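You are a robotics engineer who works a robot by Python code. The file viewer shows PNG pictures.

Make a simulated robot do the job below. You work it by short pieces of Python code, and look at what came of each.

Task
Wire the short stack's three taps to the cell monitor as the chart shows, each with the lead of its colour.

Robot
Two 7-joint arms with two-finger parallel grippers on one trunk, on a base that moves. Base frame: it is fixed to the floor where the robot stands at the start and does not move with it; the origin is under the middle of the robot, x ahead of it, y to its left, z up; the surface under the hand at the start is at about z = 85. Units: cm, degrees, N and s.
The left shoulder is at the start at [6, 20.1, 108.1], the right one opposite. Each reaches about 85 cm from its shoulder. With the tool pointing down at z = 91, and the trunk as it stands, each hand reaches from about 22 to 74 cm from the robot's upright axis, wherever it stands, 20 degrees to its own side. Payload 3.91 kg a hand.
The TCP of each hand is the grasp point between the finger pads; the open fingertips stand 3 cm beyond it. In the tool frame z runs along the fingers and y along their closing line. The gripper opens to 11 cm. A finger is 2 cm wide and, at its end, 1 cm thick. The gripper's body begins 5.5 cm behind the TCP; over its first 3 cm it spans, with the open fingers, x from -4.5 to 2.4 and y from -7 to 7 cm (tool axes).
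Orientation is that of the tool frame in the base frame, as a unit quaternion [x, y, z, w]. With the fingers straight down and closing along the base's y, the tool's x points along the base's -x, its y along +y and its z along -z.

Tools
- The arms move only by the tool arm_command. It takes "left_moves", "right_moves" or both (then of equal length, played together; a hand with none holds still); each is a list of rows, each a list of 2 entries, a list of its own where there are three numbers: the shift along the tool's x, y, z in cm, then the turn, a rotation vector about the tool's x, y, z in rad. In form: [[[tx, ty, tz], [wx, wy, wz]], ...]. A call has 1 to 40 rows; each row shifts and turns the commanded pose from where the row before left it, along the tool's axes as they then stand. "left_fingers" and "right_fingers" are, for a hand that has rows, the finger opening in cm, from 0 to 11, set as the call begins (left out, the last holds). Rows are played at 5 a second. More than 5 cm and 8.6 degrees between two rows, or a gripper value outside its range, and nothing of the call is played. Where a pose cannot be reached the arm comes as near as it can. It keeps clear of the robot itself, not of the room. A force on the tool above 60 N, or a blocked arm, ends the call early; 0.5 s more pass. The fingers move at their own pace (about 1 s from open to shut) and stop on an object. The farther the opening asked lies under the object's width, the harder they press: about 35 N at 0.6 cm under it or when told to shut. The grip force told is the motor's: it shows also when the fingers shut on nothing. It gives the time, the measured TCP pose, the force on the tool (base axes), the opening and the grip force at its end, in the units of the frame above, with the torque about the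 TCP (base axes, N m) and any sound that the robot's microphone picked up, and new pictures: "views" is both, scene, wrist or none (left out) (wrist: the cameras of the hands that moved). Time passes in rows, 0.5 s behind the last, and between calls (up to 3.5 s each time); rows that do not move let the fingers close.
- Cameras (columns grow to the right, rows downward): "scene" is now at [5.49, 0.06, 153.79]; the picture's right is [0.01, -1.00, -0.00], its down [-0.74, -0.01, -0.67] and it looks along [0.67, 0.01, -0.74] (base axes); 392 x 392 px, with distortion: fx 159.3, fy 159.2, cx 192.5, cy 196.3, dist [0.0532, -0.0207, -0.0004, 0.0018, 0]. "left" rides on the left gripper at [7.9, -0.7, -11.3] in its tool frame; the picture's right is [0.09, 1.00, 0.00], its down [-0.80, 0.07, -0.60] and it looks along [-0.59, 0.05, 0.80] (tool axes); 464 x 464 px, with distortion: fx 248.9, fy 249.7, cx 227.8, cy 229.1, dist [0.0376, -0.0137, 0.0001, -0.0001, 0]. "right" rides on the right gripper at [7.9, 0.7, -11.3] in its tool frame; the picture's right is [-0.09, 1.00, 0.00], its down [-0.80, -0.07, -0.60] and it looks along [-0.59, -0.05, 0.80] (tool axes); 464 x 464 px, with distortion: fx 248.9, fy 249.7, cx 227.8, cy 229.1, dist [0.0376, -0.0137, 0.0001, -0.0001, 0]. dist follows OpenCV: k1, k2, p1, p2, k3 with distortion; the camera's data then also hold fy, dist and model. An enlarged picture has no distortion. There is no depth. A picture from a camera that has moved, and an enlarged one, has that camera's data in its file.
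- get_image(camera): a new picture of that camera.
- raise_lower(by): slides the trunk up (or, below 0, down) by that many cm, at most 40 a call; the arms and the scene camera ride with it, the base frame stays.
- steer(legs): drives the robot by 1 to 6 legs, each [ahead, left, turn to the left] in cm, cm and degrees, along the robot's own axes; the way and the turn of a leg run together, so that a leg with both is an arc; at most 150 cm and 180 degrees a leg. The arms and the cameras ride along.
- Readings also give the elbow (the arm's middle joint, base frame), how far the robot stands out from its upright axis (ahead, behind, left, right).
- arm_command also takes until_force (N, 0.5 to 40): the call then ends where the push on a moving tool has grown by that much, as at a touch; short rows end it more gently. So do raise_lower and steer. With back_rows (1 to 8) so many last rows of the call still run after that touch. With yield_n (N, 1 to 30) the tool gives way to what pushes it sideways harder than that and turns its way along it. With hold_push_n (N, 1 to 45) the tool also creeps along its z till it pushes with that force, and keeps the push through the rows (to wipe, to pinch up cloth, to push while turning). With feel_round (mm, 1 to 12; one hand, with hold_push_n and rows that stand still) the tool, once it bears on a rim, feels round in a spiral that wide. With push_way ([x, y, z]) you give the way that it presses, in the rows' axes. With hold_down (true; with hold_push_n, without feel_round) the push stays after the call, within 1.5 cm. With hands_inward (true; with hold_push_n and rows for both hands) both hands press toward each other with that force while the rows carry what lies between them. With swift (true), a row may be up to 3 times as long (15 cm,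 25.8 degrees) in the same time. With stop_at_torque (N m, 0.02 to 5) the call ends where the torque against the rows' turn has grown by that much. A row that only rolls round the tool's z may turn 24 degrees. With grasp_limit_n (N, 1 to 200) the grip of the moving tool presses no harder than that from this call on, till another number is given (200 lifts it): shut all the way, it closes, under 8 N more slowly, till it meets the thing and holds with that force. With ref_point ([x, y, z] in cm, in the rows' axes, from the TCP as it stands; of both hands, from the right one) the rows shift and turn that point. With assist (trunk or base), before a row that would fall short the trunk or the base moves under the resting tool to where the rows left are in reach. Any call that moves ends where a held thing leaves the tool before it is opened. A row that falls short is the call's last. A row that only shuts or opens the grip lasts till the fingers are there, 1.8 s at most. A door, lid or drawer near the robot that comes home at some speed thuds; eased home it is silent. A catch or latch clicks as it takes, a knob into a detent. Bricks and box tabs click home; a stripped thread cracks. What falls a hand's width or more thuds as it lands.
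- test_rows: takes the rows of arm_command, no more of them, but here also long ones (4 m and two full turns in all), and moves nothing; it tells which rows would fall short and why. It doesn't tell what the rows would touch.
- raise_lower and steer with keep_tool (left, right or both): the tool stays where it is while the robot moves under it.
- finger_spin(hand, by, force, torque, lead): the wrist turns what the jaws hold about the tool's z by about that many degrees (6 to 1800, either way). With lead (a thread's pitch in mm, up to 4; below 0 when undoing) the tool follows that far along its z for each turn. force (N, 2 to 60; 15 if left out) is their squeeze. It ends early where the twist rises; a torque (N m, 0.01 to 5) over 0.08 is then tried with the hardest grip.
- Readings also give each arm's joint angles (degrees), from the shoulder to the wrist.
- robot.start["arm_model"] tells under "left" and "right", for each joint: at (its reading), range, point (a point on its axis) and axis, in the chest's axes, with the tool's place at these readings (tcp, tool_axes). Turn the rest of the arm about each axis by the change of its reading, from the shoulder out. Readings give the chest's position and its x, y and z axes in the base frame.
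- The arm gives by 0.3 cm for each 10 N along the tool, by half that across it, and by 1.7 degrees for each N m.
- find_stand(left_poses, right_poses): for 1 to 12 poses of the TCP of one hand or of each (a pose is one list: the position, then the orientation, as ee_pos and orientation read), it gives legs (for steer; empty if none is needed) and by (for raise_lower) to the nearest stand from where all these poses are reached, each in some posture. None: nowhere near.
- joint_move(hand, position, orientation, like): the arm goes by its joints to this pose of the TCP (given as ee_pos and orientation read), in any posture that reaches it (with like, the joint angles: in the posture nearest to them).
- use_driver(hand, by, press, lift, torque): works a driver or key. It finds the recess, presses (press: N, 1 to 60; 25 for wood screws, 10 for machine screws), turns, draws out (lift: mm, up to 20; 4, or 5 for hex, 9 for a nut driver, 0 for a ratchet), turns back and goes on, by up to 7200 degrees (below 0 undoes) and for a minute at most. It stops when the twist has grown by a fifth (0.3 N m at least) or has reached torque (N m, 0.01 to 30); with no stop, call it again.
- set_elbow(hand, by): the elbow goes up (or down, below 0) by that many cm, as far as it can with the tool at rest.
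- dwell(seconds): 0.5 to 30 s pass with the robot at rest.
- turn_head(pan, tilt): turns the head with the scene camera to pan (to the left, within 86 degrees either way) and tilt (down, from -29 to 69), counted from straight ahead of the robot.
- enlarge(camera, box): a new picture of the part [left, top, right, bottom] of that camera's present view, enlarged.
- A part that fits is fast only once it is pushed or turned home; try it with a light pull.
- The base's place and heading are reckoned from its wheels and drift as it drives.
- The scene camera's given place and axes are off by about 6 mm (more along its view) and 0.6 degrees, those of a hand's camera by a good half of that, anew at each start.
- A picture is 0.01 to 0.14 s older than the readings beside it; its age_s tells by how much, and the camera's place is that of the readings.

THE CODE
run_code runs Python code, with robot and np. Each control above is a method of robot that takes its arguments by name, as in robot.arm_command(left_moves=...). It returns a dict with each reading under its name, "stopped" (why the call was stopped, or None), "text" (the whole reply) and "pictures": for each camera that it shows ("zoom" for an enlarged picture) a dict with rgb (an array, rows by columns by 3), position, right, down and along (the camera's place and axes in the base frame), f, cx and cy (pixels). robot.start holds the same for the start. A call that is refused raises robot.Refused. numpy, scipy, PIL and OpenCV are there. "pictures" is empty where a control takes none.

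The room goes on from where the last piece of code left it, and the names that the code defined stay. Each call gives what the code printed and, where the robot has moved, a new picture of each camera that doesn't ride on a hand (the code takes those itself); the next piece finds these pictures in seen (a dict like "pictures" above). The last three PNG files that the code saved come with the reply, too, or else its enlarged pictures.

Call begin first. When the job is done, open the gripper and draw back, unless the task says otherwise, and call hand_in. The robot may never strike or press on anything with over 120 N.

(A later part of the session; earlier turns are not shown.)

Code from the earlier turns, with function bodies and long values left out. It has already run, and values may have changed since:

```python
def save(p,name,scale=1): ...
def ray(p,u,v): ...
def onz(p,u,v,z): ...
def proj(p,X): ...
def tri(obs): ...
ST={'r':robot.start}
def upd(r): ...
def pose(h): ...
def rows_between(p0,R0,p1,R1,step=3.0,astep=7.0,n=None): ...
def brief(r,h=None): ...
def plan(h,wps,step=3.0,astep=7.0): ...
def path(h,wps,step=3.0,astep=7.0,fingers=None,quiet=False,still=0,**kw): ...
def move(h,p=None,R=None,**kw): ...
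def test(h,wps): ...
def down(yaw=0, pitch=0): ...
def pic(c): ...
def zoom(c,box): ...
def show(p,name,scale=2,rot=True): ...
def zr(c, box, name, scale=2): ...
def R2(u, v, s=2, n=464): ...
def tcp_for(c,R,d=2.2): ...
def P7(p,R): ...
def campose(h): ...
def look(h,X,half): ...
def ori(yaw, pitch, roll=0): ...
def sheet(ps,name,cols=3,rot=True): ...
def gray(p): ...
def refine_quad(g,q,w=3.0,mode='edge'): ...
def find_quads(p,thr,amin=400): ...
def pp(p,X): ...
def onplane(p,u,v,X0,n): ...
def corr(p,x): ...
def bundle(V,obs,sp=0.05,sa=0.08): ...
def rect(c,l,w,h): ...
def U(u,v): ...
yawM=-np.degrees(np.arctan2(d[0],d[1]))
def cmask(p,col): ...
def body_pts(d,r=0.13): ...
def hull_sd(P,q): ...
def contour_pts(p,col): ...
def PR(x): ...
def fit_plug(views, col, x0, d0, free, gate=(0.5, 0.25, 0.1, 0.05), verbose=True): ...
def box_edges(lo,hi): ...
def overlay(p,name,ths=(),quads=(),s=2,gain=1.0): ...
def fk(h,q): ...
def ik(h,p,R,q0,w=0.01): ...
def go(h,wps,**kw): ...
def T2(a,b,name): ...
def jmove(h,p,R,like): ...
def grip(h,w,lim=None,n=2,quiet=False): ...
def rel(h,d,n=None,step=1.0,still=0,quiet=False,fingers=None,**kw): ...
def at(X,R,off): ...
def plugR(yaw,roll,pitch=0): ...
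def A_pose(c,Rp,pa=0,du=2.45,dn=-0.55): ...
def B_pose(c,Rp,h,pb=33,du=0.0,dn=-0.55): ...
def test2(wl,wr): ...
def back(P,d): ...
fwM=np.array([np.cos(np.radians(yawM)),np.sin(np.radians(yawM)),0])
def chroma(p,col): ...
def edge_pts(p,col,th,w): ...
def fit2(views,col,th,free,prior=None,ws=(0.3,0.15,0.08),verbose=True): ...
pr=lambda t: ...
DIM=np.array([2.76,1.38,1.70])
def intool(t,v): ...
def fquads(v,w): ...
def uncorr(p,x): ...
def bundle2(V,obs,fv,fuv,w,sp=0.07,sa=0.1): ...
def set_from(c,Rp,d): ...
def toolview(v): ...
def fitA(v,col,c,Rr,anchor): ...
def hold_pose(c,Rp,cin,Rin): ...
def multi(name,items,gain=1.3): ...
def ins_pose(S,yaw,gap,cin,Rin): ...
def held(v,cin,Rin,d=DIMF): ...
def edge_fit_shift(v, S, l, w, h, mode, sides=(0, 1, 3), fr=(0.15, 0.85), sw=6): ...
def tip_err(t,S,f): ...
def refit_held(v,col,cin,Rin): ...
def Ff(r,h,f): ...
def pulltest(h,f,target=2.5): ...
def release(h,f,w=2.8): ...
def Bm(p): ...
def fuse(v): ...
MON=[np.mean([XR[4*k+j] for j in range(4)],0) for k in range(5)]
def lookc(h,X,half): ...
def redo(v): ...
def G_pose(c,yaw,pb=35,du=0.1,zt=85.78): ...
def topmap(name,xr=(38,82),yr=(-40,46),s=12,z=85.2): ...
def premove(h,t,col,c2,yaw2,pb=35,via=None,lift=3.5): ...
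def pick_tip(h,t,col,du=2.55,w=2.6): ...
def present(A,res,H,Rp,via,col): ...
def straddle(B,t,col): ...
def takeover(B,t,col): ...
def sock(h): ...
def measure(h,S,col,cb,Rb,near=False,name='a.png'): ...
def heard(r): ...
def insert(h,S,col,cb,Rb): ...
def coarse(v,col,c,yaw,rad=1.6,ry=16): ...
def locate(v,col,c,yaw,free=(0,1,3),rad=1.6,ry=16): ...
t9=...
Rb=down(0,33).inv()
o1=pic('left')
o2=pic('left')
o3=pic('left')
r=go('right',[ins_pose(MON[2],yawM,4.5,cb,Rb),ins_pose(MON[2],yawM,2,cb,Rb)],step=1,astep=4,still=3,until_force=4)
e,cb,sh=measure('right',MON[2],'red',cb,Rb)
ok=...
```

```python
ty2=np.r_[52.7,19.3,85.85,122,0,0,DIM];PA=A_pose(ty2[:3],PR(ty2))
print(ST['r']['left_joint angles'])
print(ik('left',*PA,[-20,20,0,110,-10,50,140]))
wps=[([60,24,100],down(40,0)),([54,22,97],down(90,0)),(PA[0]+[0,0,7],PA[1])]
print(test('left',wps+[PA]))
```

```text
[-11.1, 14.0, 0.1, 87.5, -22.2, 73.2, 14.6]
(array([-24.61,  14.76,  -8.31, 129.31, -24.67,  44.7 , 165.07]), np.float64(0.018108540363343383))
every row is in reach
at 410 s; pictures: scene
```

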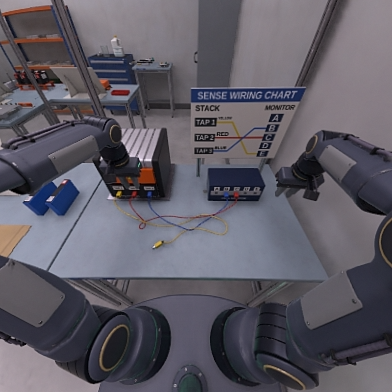

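```python
r=go('left',wps,fingers=2.6,still=2)
g1=lookc('left',ty2[:3],70);show(g1,'b.png')
ty2=locate(g1,'yellow',ty2[:2],122);fit2([g1],'yellow',ty2,[0,1,2,3,4,5]);overlay(g1,'a.png',[ty2])
```

```text
left pos [51.33, 21.25, 95.18] q [0.874, -0.485, -0.001, -0.002] F [-0.2, -0.6, 0.9] M [-0.03, -0.04, 0.01] w 2.59 gf 0.0 elb [30.7, 38.97, 131.12] j [-28.9, 5.7, -6.9, 123.2, -20.9, 60.6, 163.5]
  t 414.6 stopped None ["left joints allow a turn about the tool's z of: [340.0, -10.0]"]
fit2 [ 52.92  18.92  85.85 119.18   0.     0.     2.76   1.38   1.7 ] n [121] med 0.0025
fit2 [ 52.92  18.9   85.57 118.92  -7.79  -0.94   2.76   1.38   1.7 ] n [127] med 0.0031
at 415 s; pictures: scene, b.png, a.png
```

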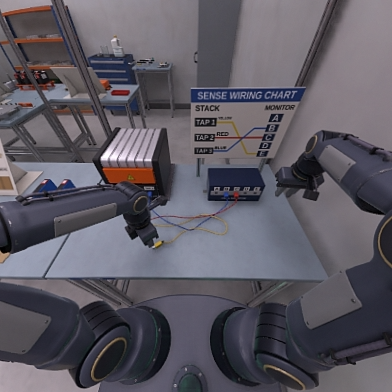

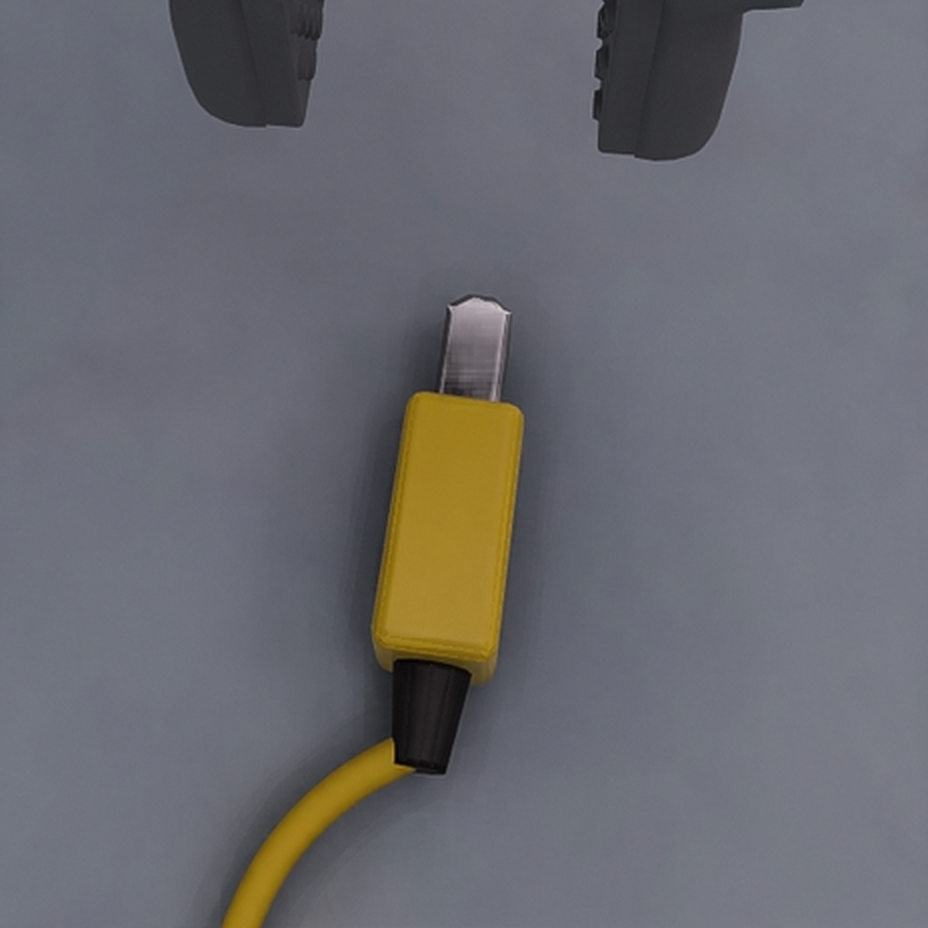

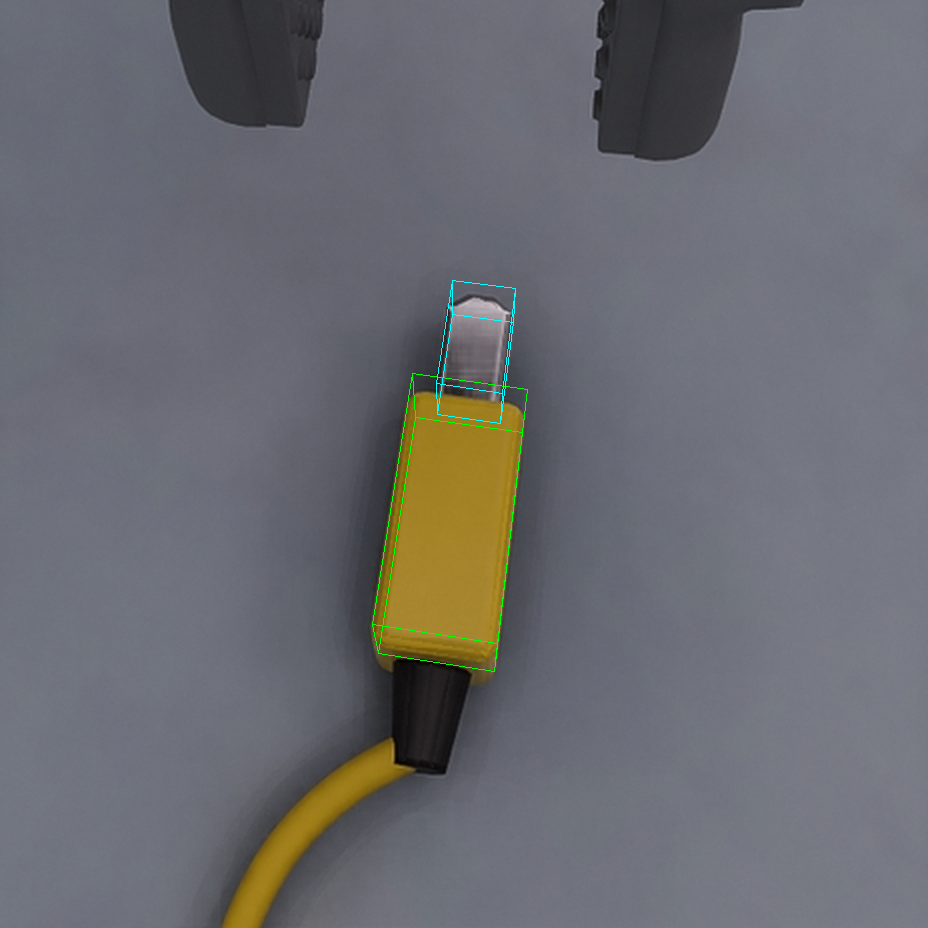

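```python
ty2[:3]-=PR(ty2).apply([0.18,0,0]);ty2=fit2([g1],'yellow',ty2,[0,1,3])
res=pick_tip('left',ty2,'yellow')
```

```text
fit2 [ 52.92  18.92  85.85 119.19   0.     0.     2.76   1.38   1.7 ] n [122] med 0.0026
fit2 [ 52.95  18.73  85.85 119.26   0.     0.     2.76   1.38   1.7 ] n [157] med 0.0027
fit2 [ 53.12  18.81  85.85 119.36   0.     0.     2.76   1.38   1.7 ] n [192] med 0.0078
fit2 [ 53.15  18.77  85.96 119.37   0.     0.     2.76   1.38   1.7 ] n [193] med 0.0021
in tool [ 2.69 -0.25  2.57] [ 0.29 -0.02  0.39]
left pos [51.81, 21.11, 88.65] q [0.862, -0.508, 0.004, -0.004] F [-0.4, 0.3, 0.0] M [-0.01, 0.01, 0.0] w 0.69 gf 30.5 elb [34.99, 36.26, 130.78] j [-26.2, 14.6, -9.4, 128.7, -24.7, 45.1, 162.4]
  t 420.7 stopped None ["left joints allow a turn about the tool's z of: [360.0, -10.0]"]
fit2 [ 53.08  18.73  88.92 119.02   0.16  -0.66   2.76   1.38   1.7 ] n [193] med 0.0039
held [2.61 0.01 2.58]
at 422 s; pictures: scene, a.png
```

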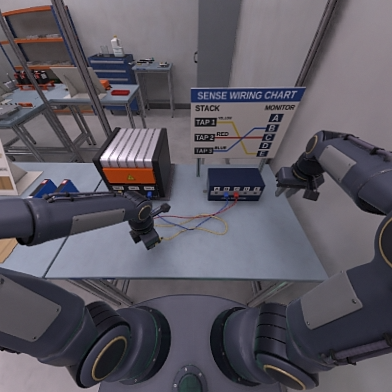

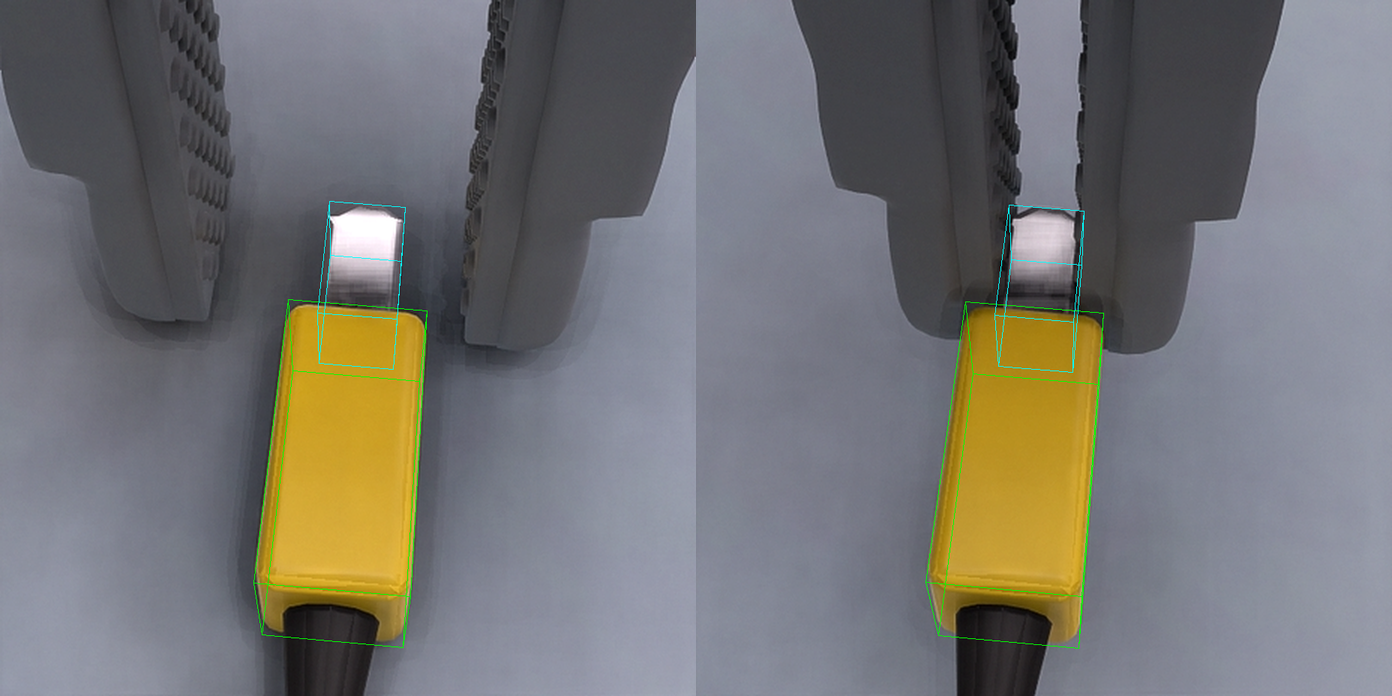

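```python
ca,Ra=res;H=np.array([63,-2,97.]);Rp=plugR(2,-45)
r=go('left',[hold_pose([52,31,91],plugR(100,0),ca,Ra),hold_pose([56,31,95],plugR(55,0),ca,Ra)],step=1.5,astep=6,until_force=4,still=2)
topmap('a.png')
if not r['stopped']:
    r=go('left',[hold_pose([61,18,97],plugR(10,-15),ca,Ra),hold_pose(H,Rp,ca,Ra)],step=1.5,astep=6,until_force=4,still=3)
    print(r.get('left_mean force'))
topmap('b.png');show(pic('left'),'c.png')
```

```text
left pos [57.5, 33.02, 97.46] q [-0.463, 0.886, 0.002, -0.003] F [0.2, -0.2, -0.2] M [0.05, 0.01, 0.03] w 0.69 gf 30.4 elb [29.87, 40.53, 130.8] j [-15.0, 3.4, -16.6, 111.6, -21.0, 66.4, 70.0]
  t 430.3 stopped None ["left joints allow a turn about the tool's z of: [240.0, -100.0]"]
left pos [65.46, 0.03, 99.13] q [-0.015, 0.924, -0.382, 0.009] F [-0.1, 1.0, -1.2] M [-0.02, -0.04, -0.02] w 0.69 gf 30.4 elb [44.73, 34.03, 127.36] j [-11.3, 31.4, 11.6, 95.6, 22.2, 39.9, 13.1]
  t 444.9 stopped None ["left joints allow a turn about the tool's z of: [250.0, -180.0]"]
[0.06, 0.01, 0.24]
at 445 s; pictures: scene, a.png, b.png, c.png
```

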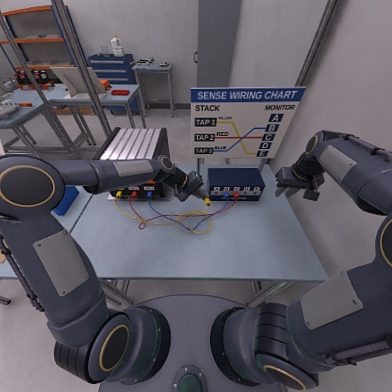

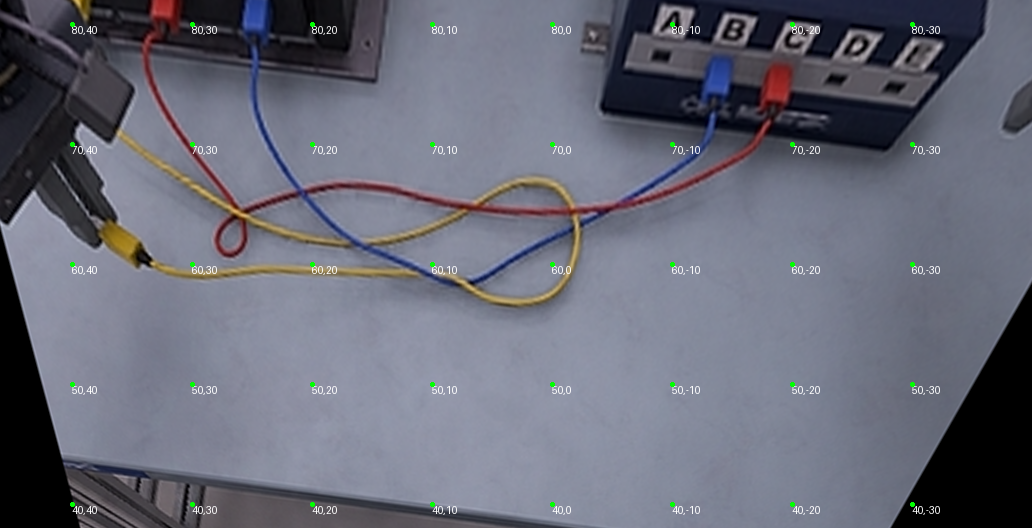

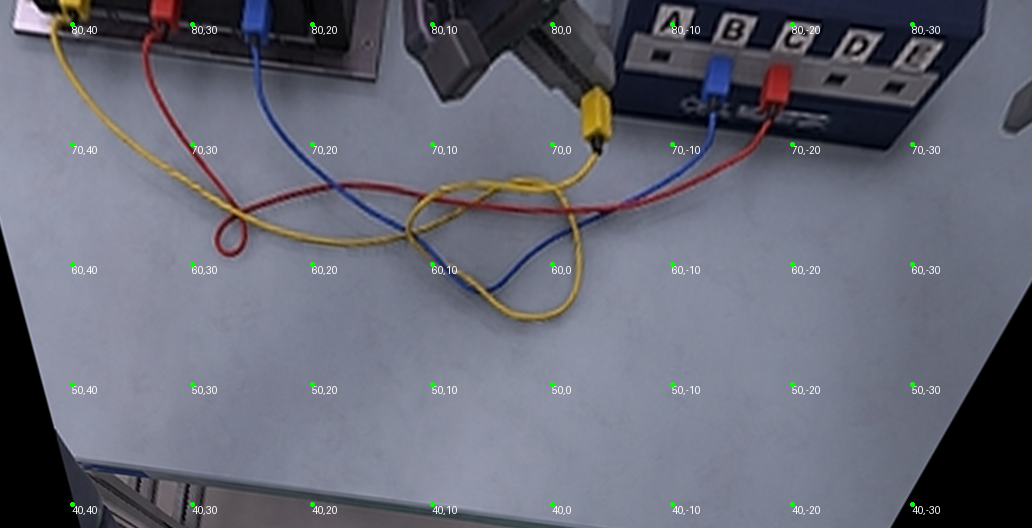

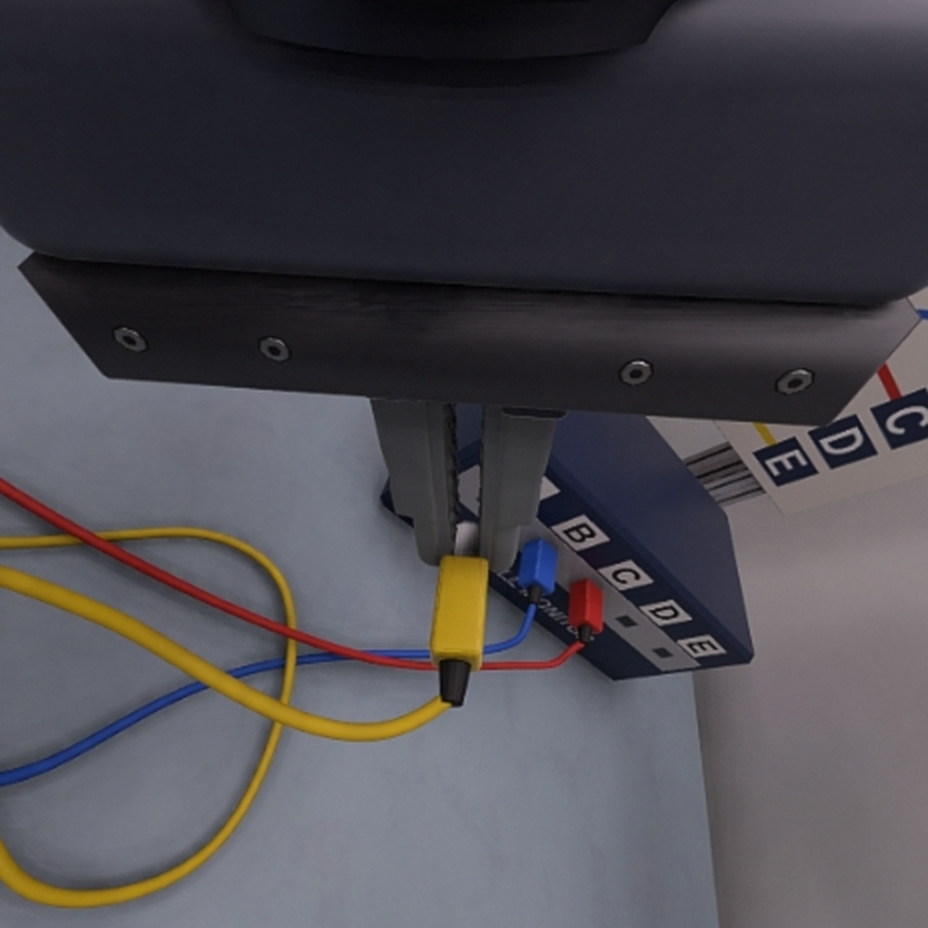

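```python
tH,tHf=present('left',res,H,Rp,[],'yellow')
if np.abs(tH[3:6]-tHf[3:6]).max()<3: t9,c9,r=straddle('right',tH,'yellow')
```

```text
left pos [65.53, -0.24, 98.65] q [-0.017, 0.925, -0.381, 0.005] F [0.7, 0.0, -0.2] M [0.02, 0.01, 0.01] w 0.69 gf 30.8 elb [44.94, 33.89, 127.15] j [-11.4, 32.1, 11.5, 95.3, 22.2, 39.9, 13.3]
  t 448.0 stopped None ["left joints allow a turn about the tool's z of: [250.0, -180.0]"]
right pos [59.39, -5.86, 101.1] q [0.093, 0.887, 0.372, 0.256] F [1.0, -0.1, -0.1] M [0.01, -0.01, 0.01] w 3.38 gf 0.0 elb [22.73, -28.01, 127.72] j [-120.7, -13.0, -111.8, 121.5, 26.4, 25.6, -16.9]
  t 449.3 stopped None ["right joints allow a turn about the tool's z of: [190.0, -240.0]"]
fit2 [ 63.23  -2.2   96.86   2.     0.23 -44.84   2.76   1.38   1.7 ] n [172, 134] med 0.0037
fit2 [ 63.23  -2.2   96.86   2.19  -0.3  -44.63   2.76   1.38   1.7 ] n [175, 134] med 0.0033
nominal [ 62.96  -2.22  96.8    2.     0.23 -44.84]
right pos [61.88, -3.58, 98.14] q [0.094, 0.888, 0.372, 0.255] F [-0.5, 0.2, 0.5] M [0.02, -0.03, 0.0] w 3.38 gf 0.0 elb [28.21, -33.01, 123.06] j [-129.7, -27.6, -112.8, 120.3, -11.3, 16.5, 16.2]
  t 452.1 stopped None ["right joints allow a turn about the tool's z of: [150.0, -240.0]"]
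fit2 [ 63.06  -2.31  96.92   2.     0.23 -44.84   2.76   1.38   1.7 ] n [157] med 0.0048
in tool [-0.05  0.04  2.06]
at 452 s; pictures: scene, a.png, b.png
```

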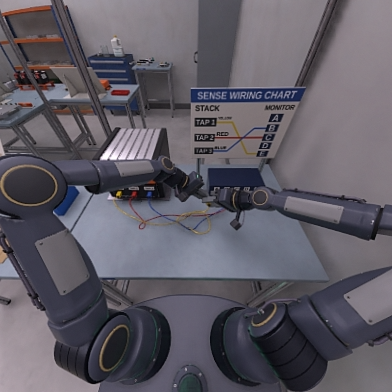

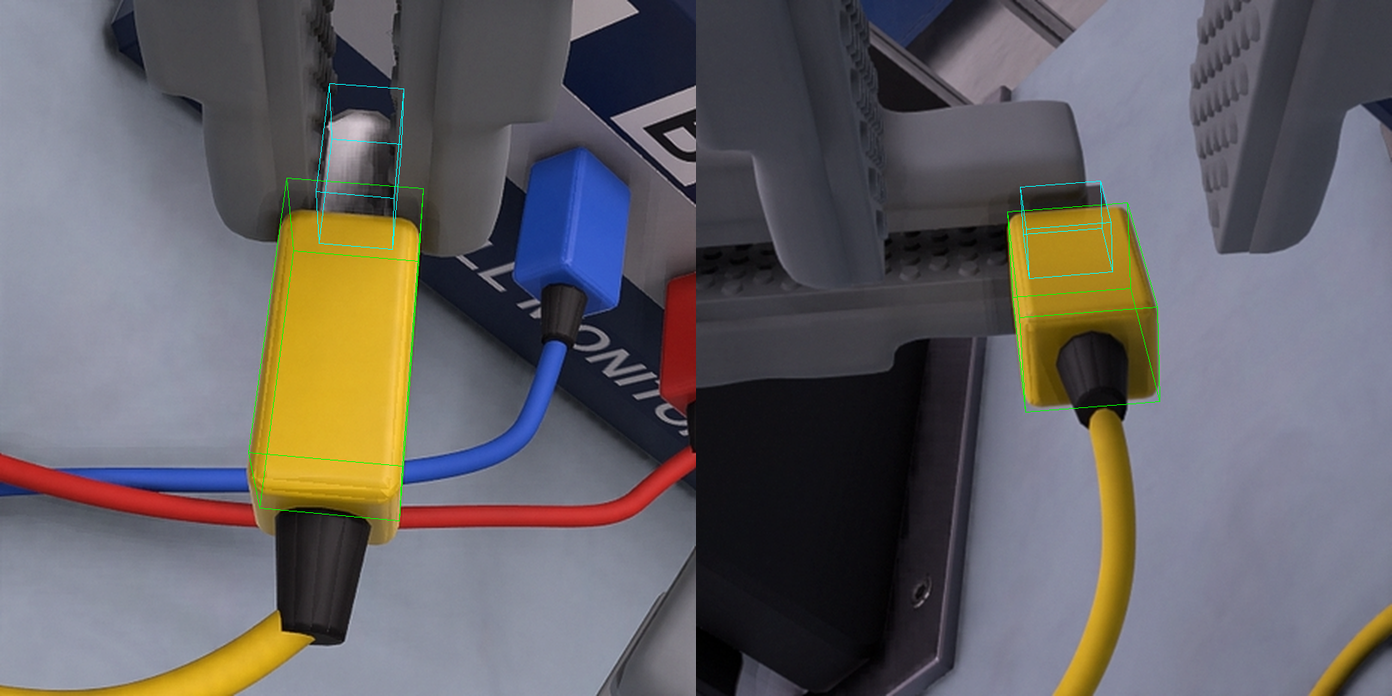

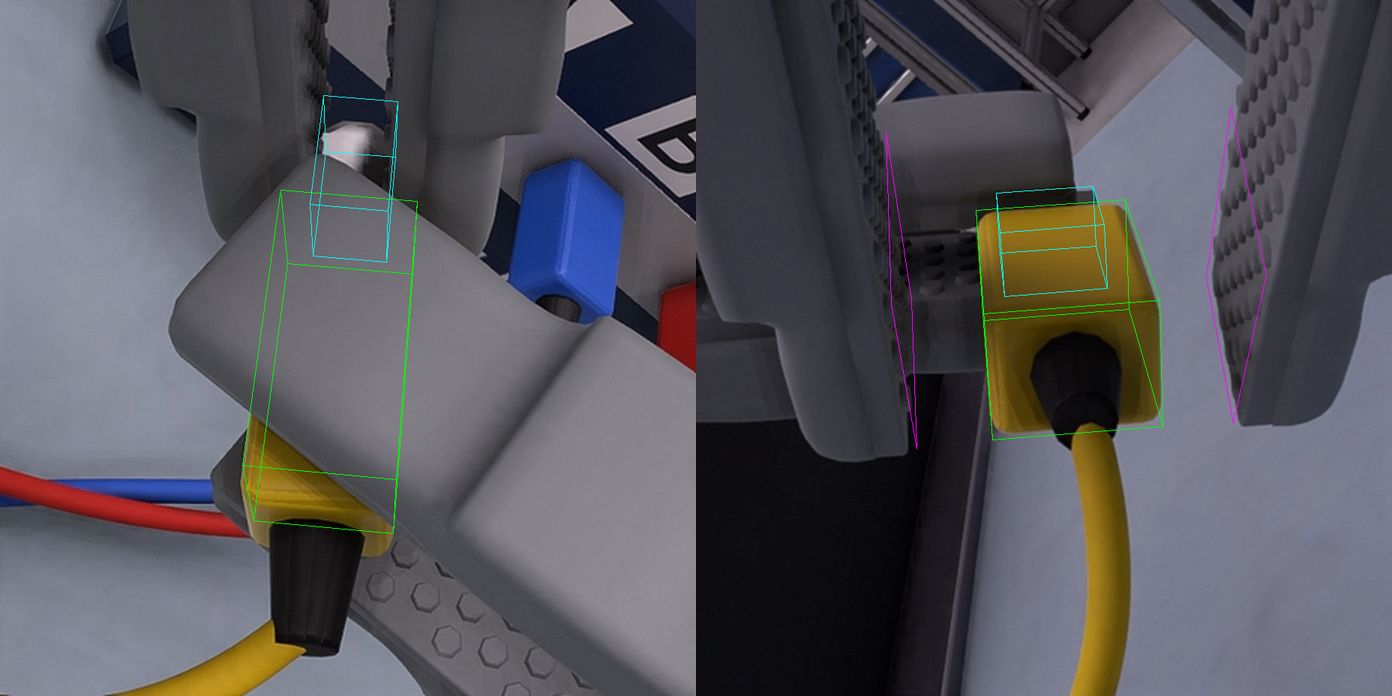

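```python
p,R=pose('right')
r=go('right',[back((p,R),5),back((p,R),12),([57,-22,107],down(-10,18))],step=2)
pT,RT=np.array([60,-22,105.]),down(-10,18)
q,e=ik('right',pT,RT,[5,12,10,100,-10,55,10]);print(q,e)
q0=np.array(r['right_joint angles'])
for s in np.linspace(0,1,7):
    a,b,P=fk('right',q0+(q-q0)*s);print(a,P[3],P[5])
print(pose('left')[0])
```

```text
right pos [57.65, -8.45, 102.75] q [0.094, 0.888, 0.371, 0.256] F [0.3, -0.1, 0.5] M [0.05, -0.03, 0.0] w 3.38 gf 0.0 elb [19.89, -34.79, 122.43] j [-96.4, -25.5, -82.0, 121.3, -7.3, 30.2, 12.3]
  t 453.8 stopped stopped in row 7 (right hand): the arm was blocked; the commanded pose is now the measured one ["right joints allow a turn about the tool's z of: [220.0, -240.0]", 'the right forearm leant on something, up to 18 N', 'stops so far: 1', 'stopped in row 7 (right hand): the arm was blocked; the commanded pose is now the measured one']
[  3.19   6.02   8.89  97.92 -25.69  61.43  14.16] 0.00599699972919005
[ 57.47  -8.38 102.77] [ 19.63 -34.29 122.67] [ 46.74 -20.92 114.93]
[ 57.72 -12.37 105.98] [ 16.28 -31.47 124.81] [ 45.54 -22.16 119.25]
[ 57.75 -15.19 108.04] [ 14.85 -28.08 126.97] [ 45.15 -21.97 122.72]
[ 58.   -17.11 108.83] [ 15.29 -24.91 128.84] [ 46.01 -21.01 124.99]
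[ 58.58 -18.62 108.4 ] [ 17.25 -22.62 130.17] [ 48.06 -20.09 125.93]
[ 59.34 -20.15 106.99] [ 20.13 -21.69 130.75] [ 50.86 -19.9  125.65]
[ 60. -22. 105.] [ 23.17 -22.32 130.48] [ 53.76 -20.91 124.5 ]
[65.56 -0.2  98.68]
at 454 s; pictures: scene
```

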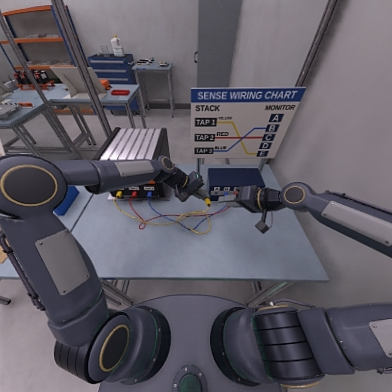

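```python
r=upd(robot.set_elbow(hand='right',by=8));brief(r,'right');print(r['stands out'],r['robot x, y, heading'])
```

```text
right pos [57.58, -8.46, 102.52] q [0.094, 0.887, 0.373, 0.255] F [-0.1, 0.0, 0.2] M [-0.01, 0.0, 0.02] w 3.38 gf 0.1 elb [19.25, -22.97, 130.5] j [-97.2, -2.1, -98.5, 121.4, 42.0, 38.1, -31.7]
  t 455.2 stopped None ['the right forearm leant on something, up to 5 N', 'stops so far: 1']
[52.6, 28.7, 33.7, 39.6] [17.69, 10.58, -8.0]
at 455 s; pictures: scene
```

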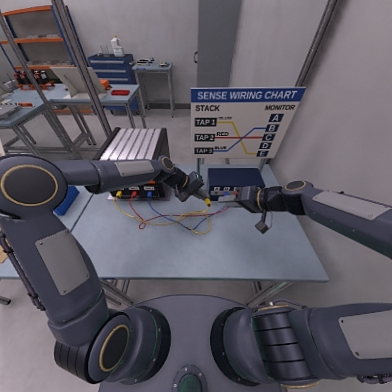

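```python
p,R=pose('right');pT,RT=p-R.apply([0,0,3])+[1,-1,0],R
q,e=ik('right',pT,RT,[-10,2,-10,118,40,40,-30]);print(q,e)
q0=np.array(r['right_joint angles']);mx=0
for s in np.linspace(0,1,7):
    a,b,P=fk('right',q0+(q-q0)*s);print(a,P[3],P[5]);mx=min(mx,P[3][1])
if mx>-26: jmove('right',pT,RT,q)
```

```text
[ -6.57  -1.89 -13.83 118.16  41.49  46.37 -32.84] 0.0035739471794043634
[ 57.52  -8.34 102.66] [ 19.71 -22.91 130.22] [ 46.77 -20.88 114.81]
[ 57.46  -8.89 103.06] [ 19.39 -22.84 130.23] [ 46.65 -21.48 115.11]
[ 57.38  -9.43 103.42] [ 19.11 -22.71 130.26] [ 46.54 -22.04 115.41]
[ 57.29  -9.94 103.73] [ 18.87 -22.51 130.32] [ 46.44 -22.55 115.71]
[ 57.2  -10.42 103.99] [ 18.7  -22.26 130.41] [ 46.36 -23.03 115.98]
[ 57.11 -10.88 104.18] [ 18.61 -21.99 130.5 ] [ 46.31 -23.47 116.22]
[ 57.01 -11.3  104.3 ] [ 18.59 -21.71 130.6 ] [ 46.3  -23.89 116.42]
right pos [57.03, -11.3, 104.36] q [0.095, 0.888, 0.372, 0.254] F [0.6, -0.5, 0.2] M [-0.02, 0.01, -0.02] w 3.38 gf 0.0 elb [18.34, -21.83, 130.53] j [-7.7, -2.0, -14.6, 118.1, 41.0, 46.2, -32.1]
  t 458.6 stopped None ['stops so far: 1']
at 459 s; pictures: scene
```

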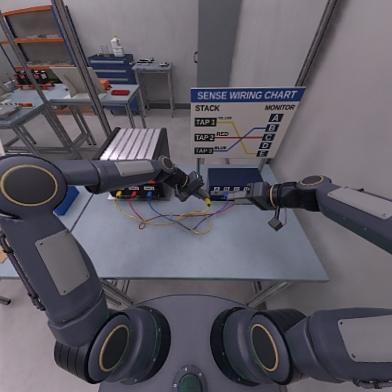

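```python
a=lookc('left',H,60);tn=held(a,ca,Ra,DIM);ta=fit2([a],'yellow',tn,range(3),ws=(0.12,0.08));print(tn[:6],intool(ta,a)[0])
PB=B_pose(tn[:3],PR(tn),'right',du=0.15,dn=-0.8)
r=go('right',[back(PB,4.5)],step=1.5,still=2)
assert r['right_elbow'][1]>-29
b=lookc('right',H,60);tH=fit2([a,b],'yellow',tn,range(3),ws=(0.12,0.08));multi('a.png',[(a,tH,()),(b,tH,())])
if np.linalg.norm(tH[:3]-tn[:3])<0.2: t9,c9,r=straddle('right',tH,'yellow')
```

```text
fit2 [ 62.96  -2.24  96.82   1.92   0.27 -44.91   2.76   1.38   1.7 ] n [182] med 0.0012
[ 62.96  -2.22  96.81   1.92   0.27 -44.91] [ 2.61 -0.01  2.58]
right pos [59.11, -6.33, 100.77] q [0.095, 0.888, 0.372, 0.254] F [0.4, 0.3, 0.8] M [0.01, -0.01, -0.02] w 3.38 gf 0.0 elb [22.98, -21.41, 130.82] j [-10.9, 5.4, -10.9, 121.9, 51.0, 35.0, -38.7]
  t 460.1 stopped None ["right joints allow a turn about the tool's z of: [210.0, -130.0]", 'stops so far: 1']
fit2 [ 62.93  -2.2   96.87   1.92   0.27 -44.91   2.76   1.38   1.7 ] n [183, 90] med 0.0034
right pos [61.37, -3.46, 98.05] q [0.095, 0.888, 0.372, 0.254] F [0.1, -0.1, -0.8] M [0.02, 0.03, 0.01] w 3.38 gf 0.0 elb [27.47, -20.72, 130.5] j [-11.1, 12.9, -7.4, 121.3, 60.7, 29.0, -46.7]
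  t 463.1 stopped None ["right joints allow a turn about the tool's z of: [220.0, -130.0]", 'stops so far: 1']
fit2 [ 63.16  -2.24  96.92   1.92   0.27 -44.91   2.76   1.38   1.7 ] n [151] med 0.0053
in tool [-0.6 -0.   2.3]
at 463 s; pictures: scene, a.png, b.png
```

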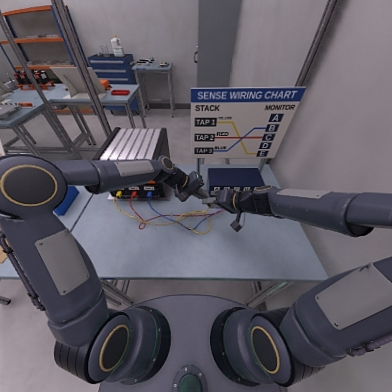

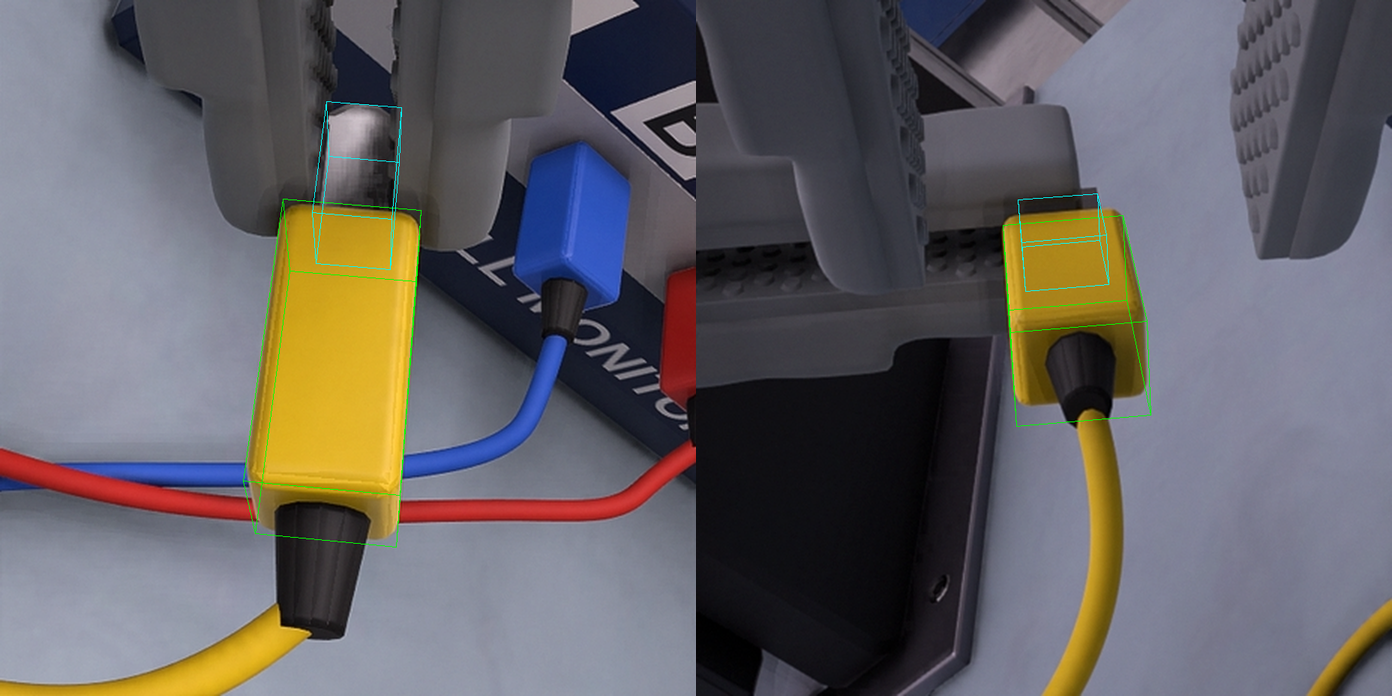

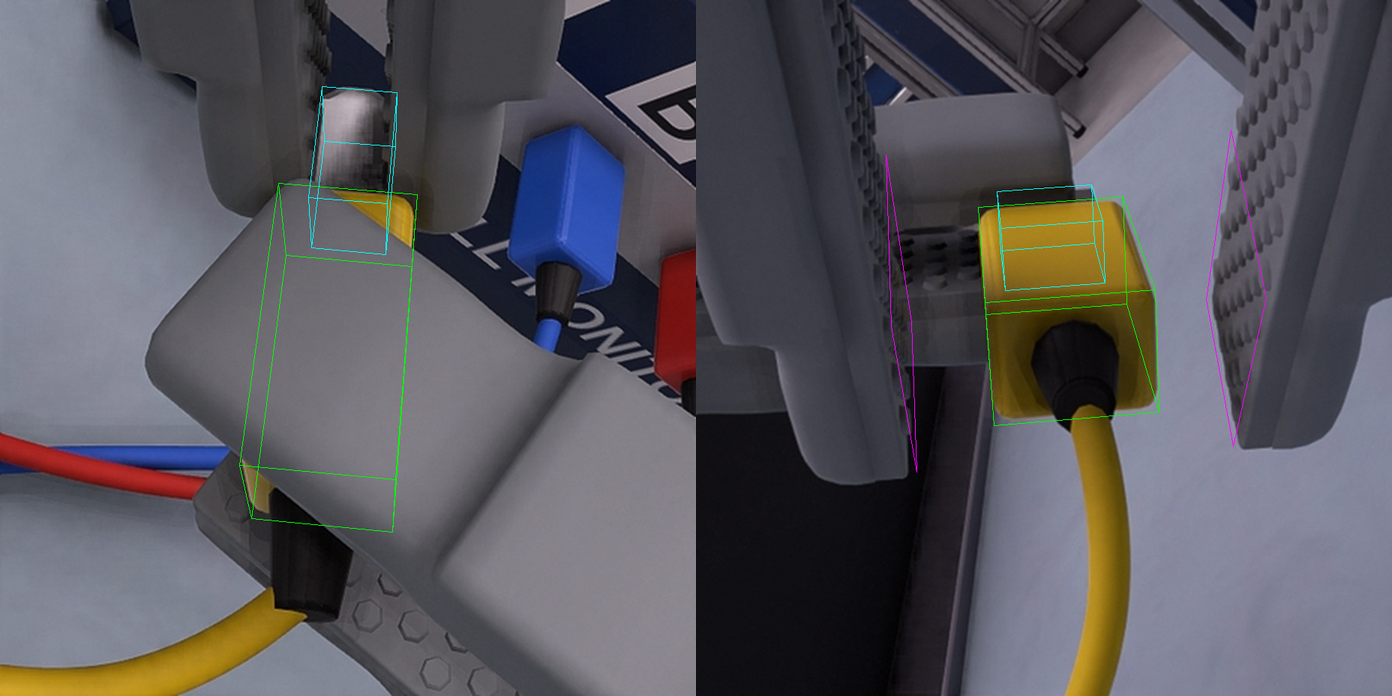

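```python
rel('right',pose('right')[1].apply([-0.25,0,0]),still=2,quiet=True)
b=lookc('right',H,60);t9=fit2([b],'yellow',t9,range(3),lambda x:(x[:3]-t9[:3])*0.5,ws=(0.2,0.1));c9=intool(t9,b)[0];print(c9)
cb,Rb=takeover('right',t9,'yellow');Rb=down(0,33).inv();cb=np.array([c9[0],0,c9[2]])
go('left',[([64,16,105],ori(0,8,-15)),([66,26,106],down(-8,10))],quiet=True)
for c_,R_ in [([63,-10,97],plugR(-3,15)),([63,-18,96],plugR(yawM,0)),([63,-25.2,94],plugR(yawM,0))]:
    r=go('right',[hold_pose(c_,R_,cb,Rb)],step=1,astep=4,still=3,until_force=3);print(r.get('right_mean force'))
    if r['stopped'] or r['right_elbow'][1]<-29: break
topmap('c.png')
```

```text
fit2 [ 63.06  -2.25  96.85   1.92   0.27 -44.91   2.76   1.38   1.7 ] n [155] med 0.0054
[-0.28 -0.01  2.24]
right pos [61.65, -3.58, 98.12] q [0.095, 0.888, 0.373, 0.253] F [0.2, -0.9, 0.4] M [-0.01, 0.02, -0.02] w 1.58 gf 35.0 elb [27.24, -21.03, 130.76] j [-11.1, 13.2, -7.6, 120.6, 60.1, 29.4, -46.0]
  t 465.4 stopped None ["right joints allow a turn about the tool's z of: [220.0, -130.0]", 'stops so far: 1']
other [-0.2, 0.2, 0.5]
fit2 [ 63.14  -2.18  96.85   1.92   0.27 -44.91   2.76   1.38   1.7 ] n [173] med 0.0097
held [-0.32  0.02  2.34] [ 0.04 -0.15 -0.09]
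right pos [61.39, -10.37, 98.56] q [0.063, 0.948, 0.115, 0.289] F [-0.5, -0.7, -0.2] M [-0.01, -0.01, 0.01] w 1.58 gf 35.1 elb [23.49, -19.43, 131.52] j [-39.3, 8.0, -30.5, 119.0, -8.7, 22.9, 11.4]
  t 474.5 stopped None ["right joints allow a turn about the tool's z of: [230.0, -190.0]", 'stops so far: 1']
[0.19, 0.15, -0.25]
right pos [61.65, -17.85, 97.87] q [0.063, 0.958, -0.014, 0.28] F [0.2, 0.4, -0.2] M [-0.02, 0.0, 0.03] w 1.58 gf 35.6 elb [23.94, -18.64, 131.64] j [-42.9, 9.4, -39.9, 116.7, -30.1, 26.9, 22.7]
  t 478.3 stopped None ["right joints allow a turn about the tool's z of: [230.0, -200.0]", 'stops so far: 1']
[0.1, 0.3, -0.28]
right pos [61.57, -25.02, 95.83] q [0.066, 0.955, -0.023, 0.287] F [-0.1, 1.4, -0.2] M [0.0, -0.02, -0.05] w 1.58 gf 34.7 elb [25.12, -19.75, 131.22] j [-26.7, 9.8, -36.8, 115.4, -18.9, 21.1, 1.9]
  t 482.0 stopped None ["right joints allow a turn about the tool's z of: [240.0, -190.0]", 'stops so far: 1']
[-0.04, 0.15, -0.34]
at 482 s; pictures: scene, b.png, c.png
```

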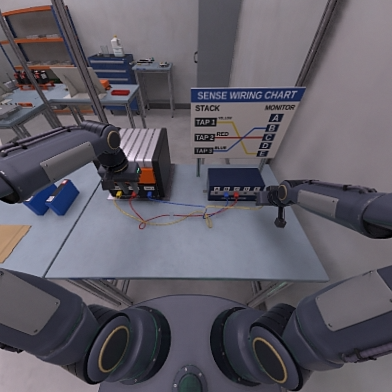

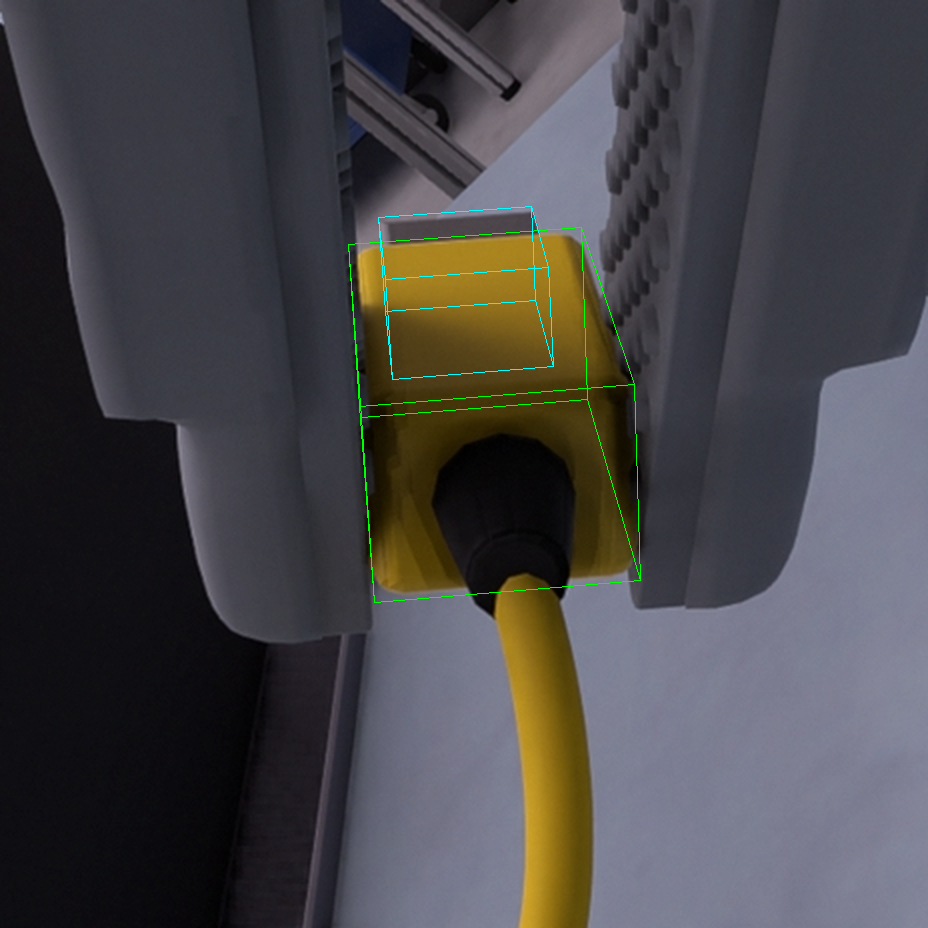

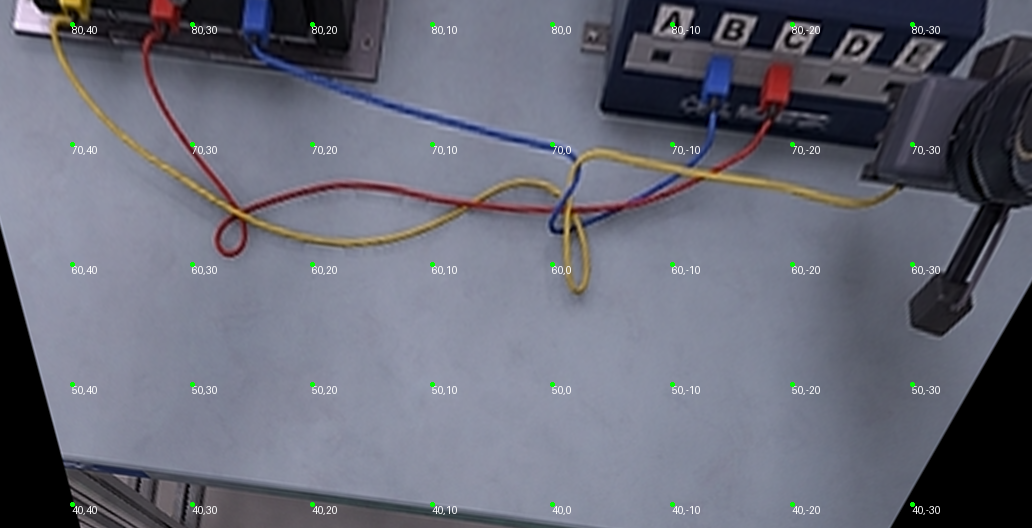

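```python
r=go('right',[ins_pose(MON[4],yawM,4,cb,Rb),ins_pose(MON[4],yawM,2,cb,Rb)],step=1,astep=4,still=3,until_force=3)
print(r.get('right_mean force'))
e,cb,sh=measure('right',MON[4],'yellow',cb,Rb)
show(pic('right'),'b.png');save(zoom('scene',[160,175,240,255]),'c.png',2)
```

```text
right pos [64.3, -25.27, 92.67] q [0.068, 0.957, -0.021, 0.281] F [0.6, -0.4, 0.5] M [0.01, 0.0, 0.03] w 1.58 gf 34.9 elb [29.88, -19.79, 130.21] j [-17.8, 17.7, -30.4, 112.0, -11.1, 16.6, -4.6]
  t 484.8 stopped None ["right joints allow a turn about the tool's z of: [240.0, -200.0]", 'stops so far: 1']
[0.01, 0.46, 0.14]
held [-0.26  0.03  2.26] socket shift {0: -0.006, 1: 0.017, 3: 0.03} tip err [ 2.09 -0.13  0.23] ang [-0.32  0.25 -0.07]
 -> err [ 2.09 -0.11  0.23]
at 485 s; pictures: scene, a.png, b.png, c.png
```

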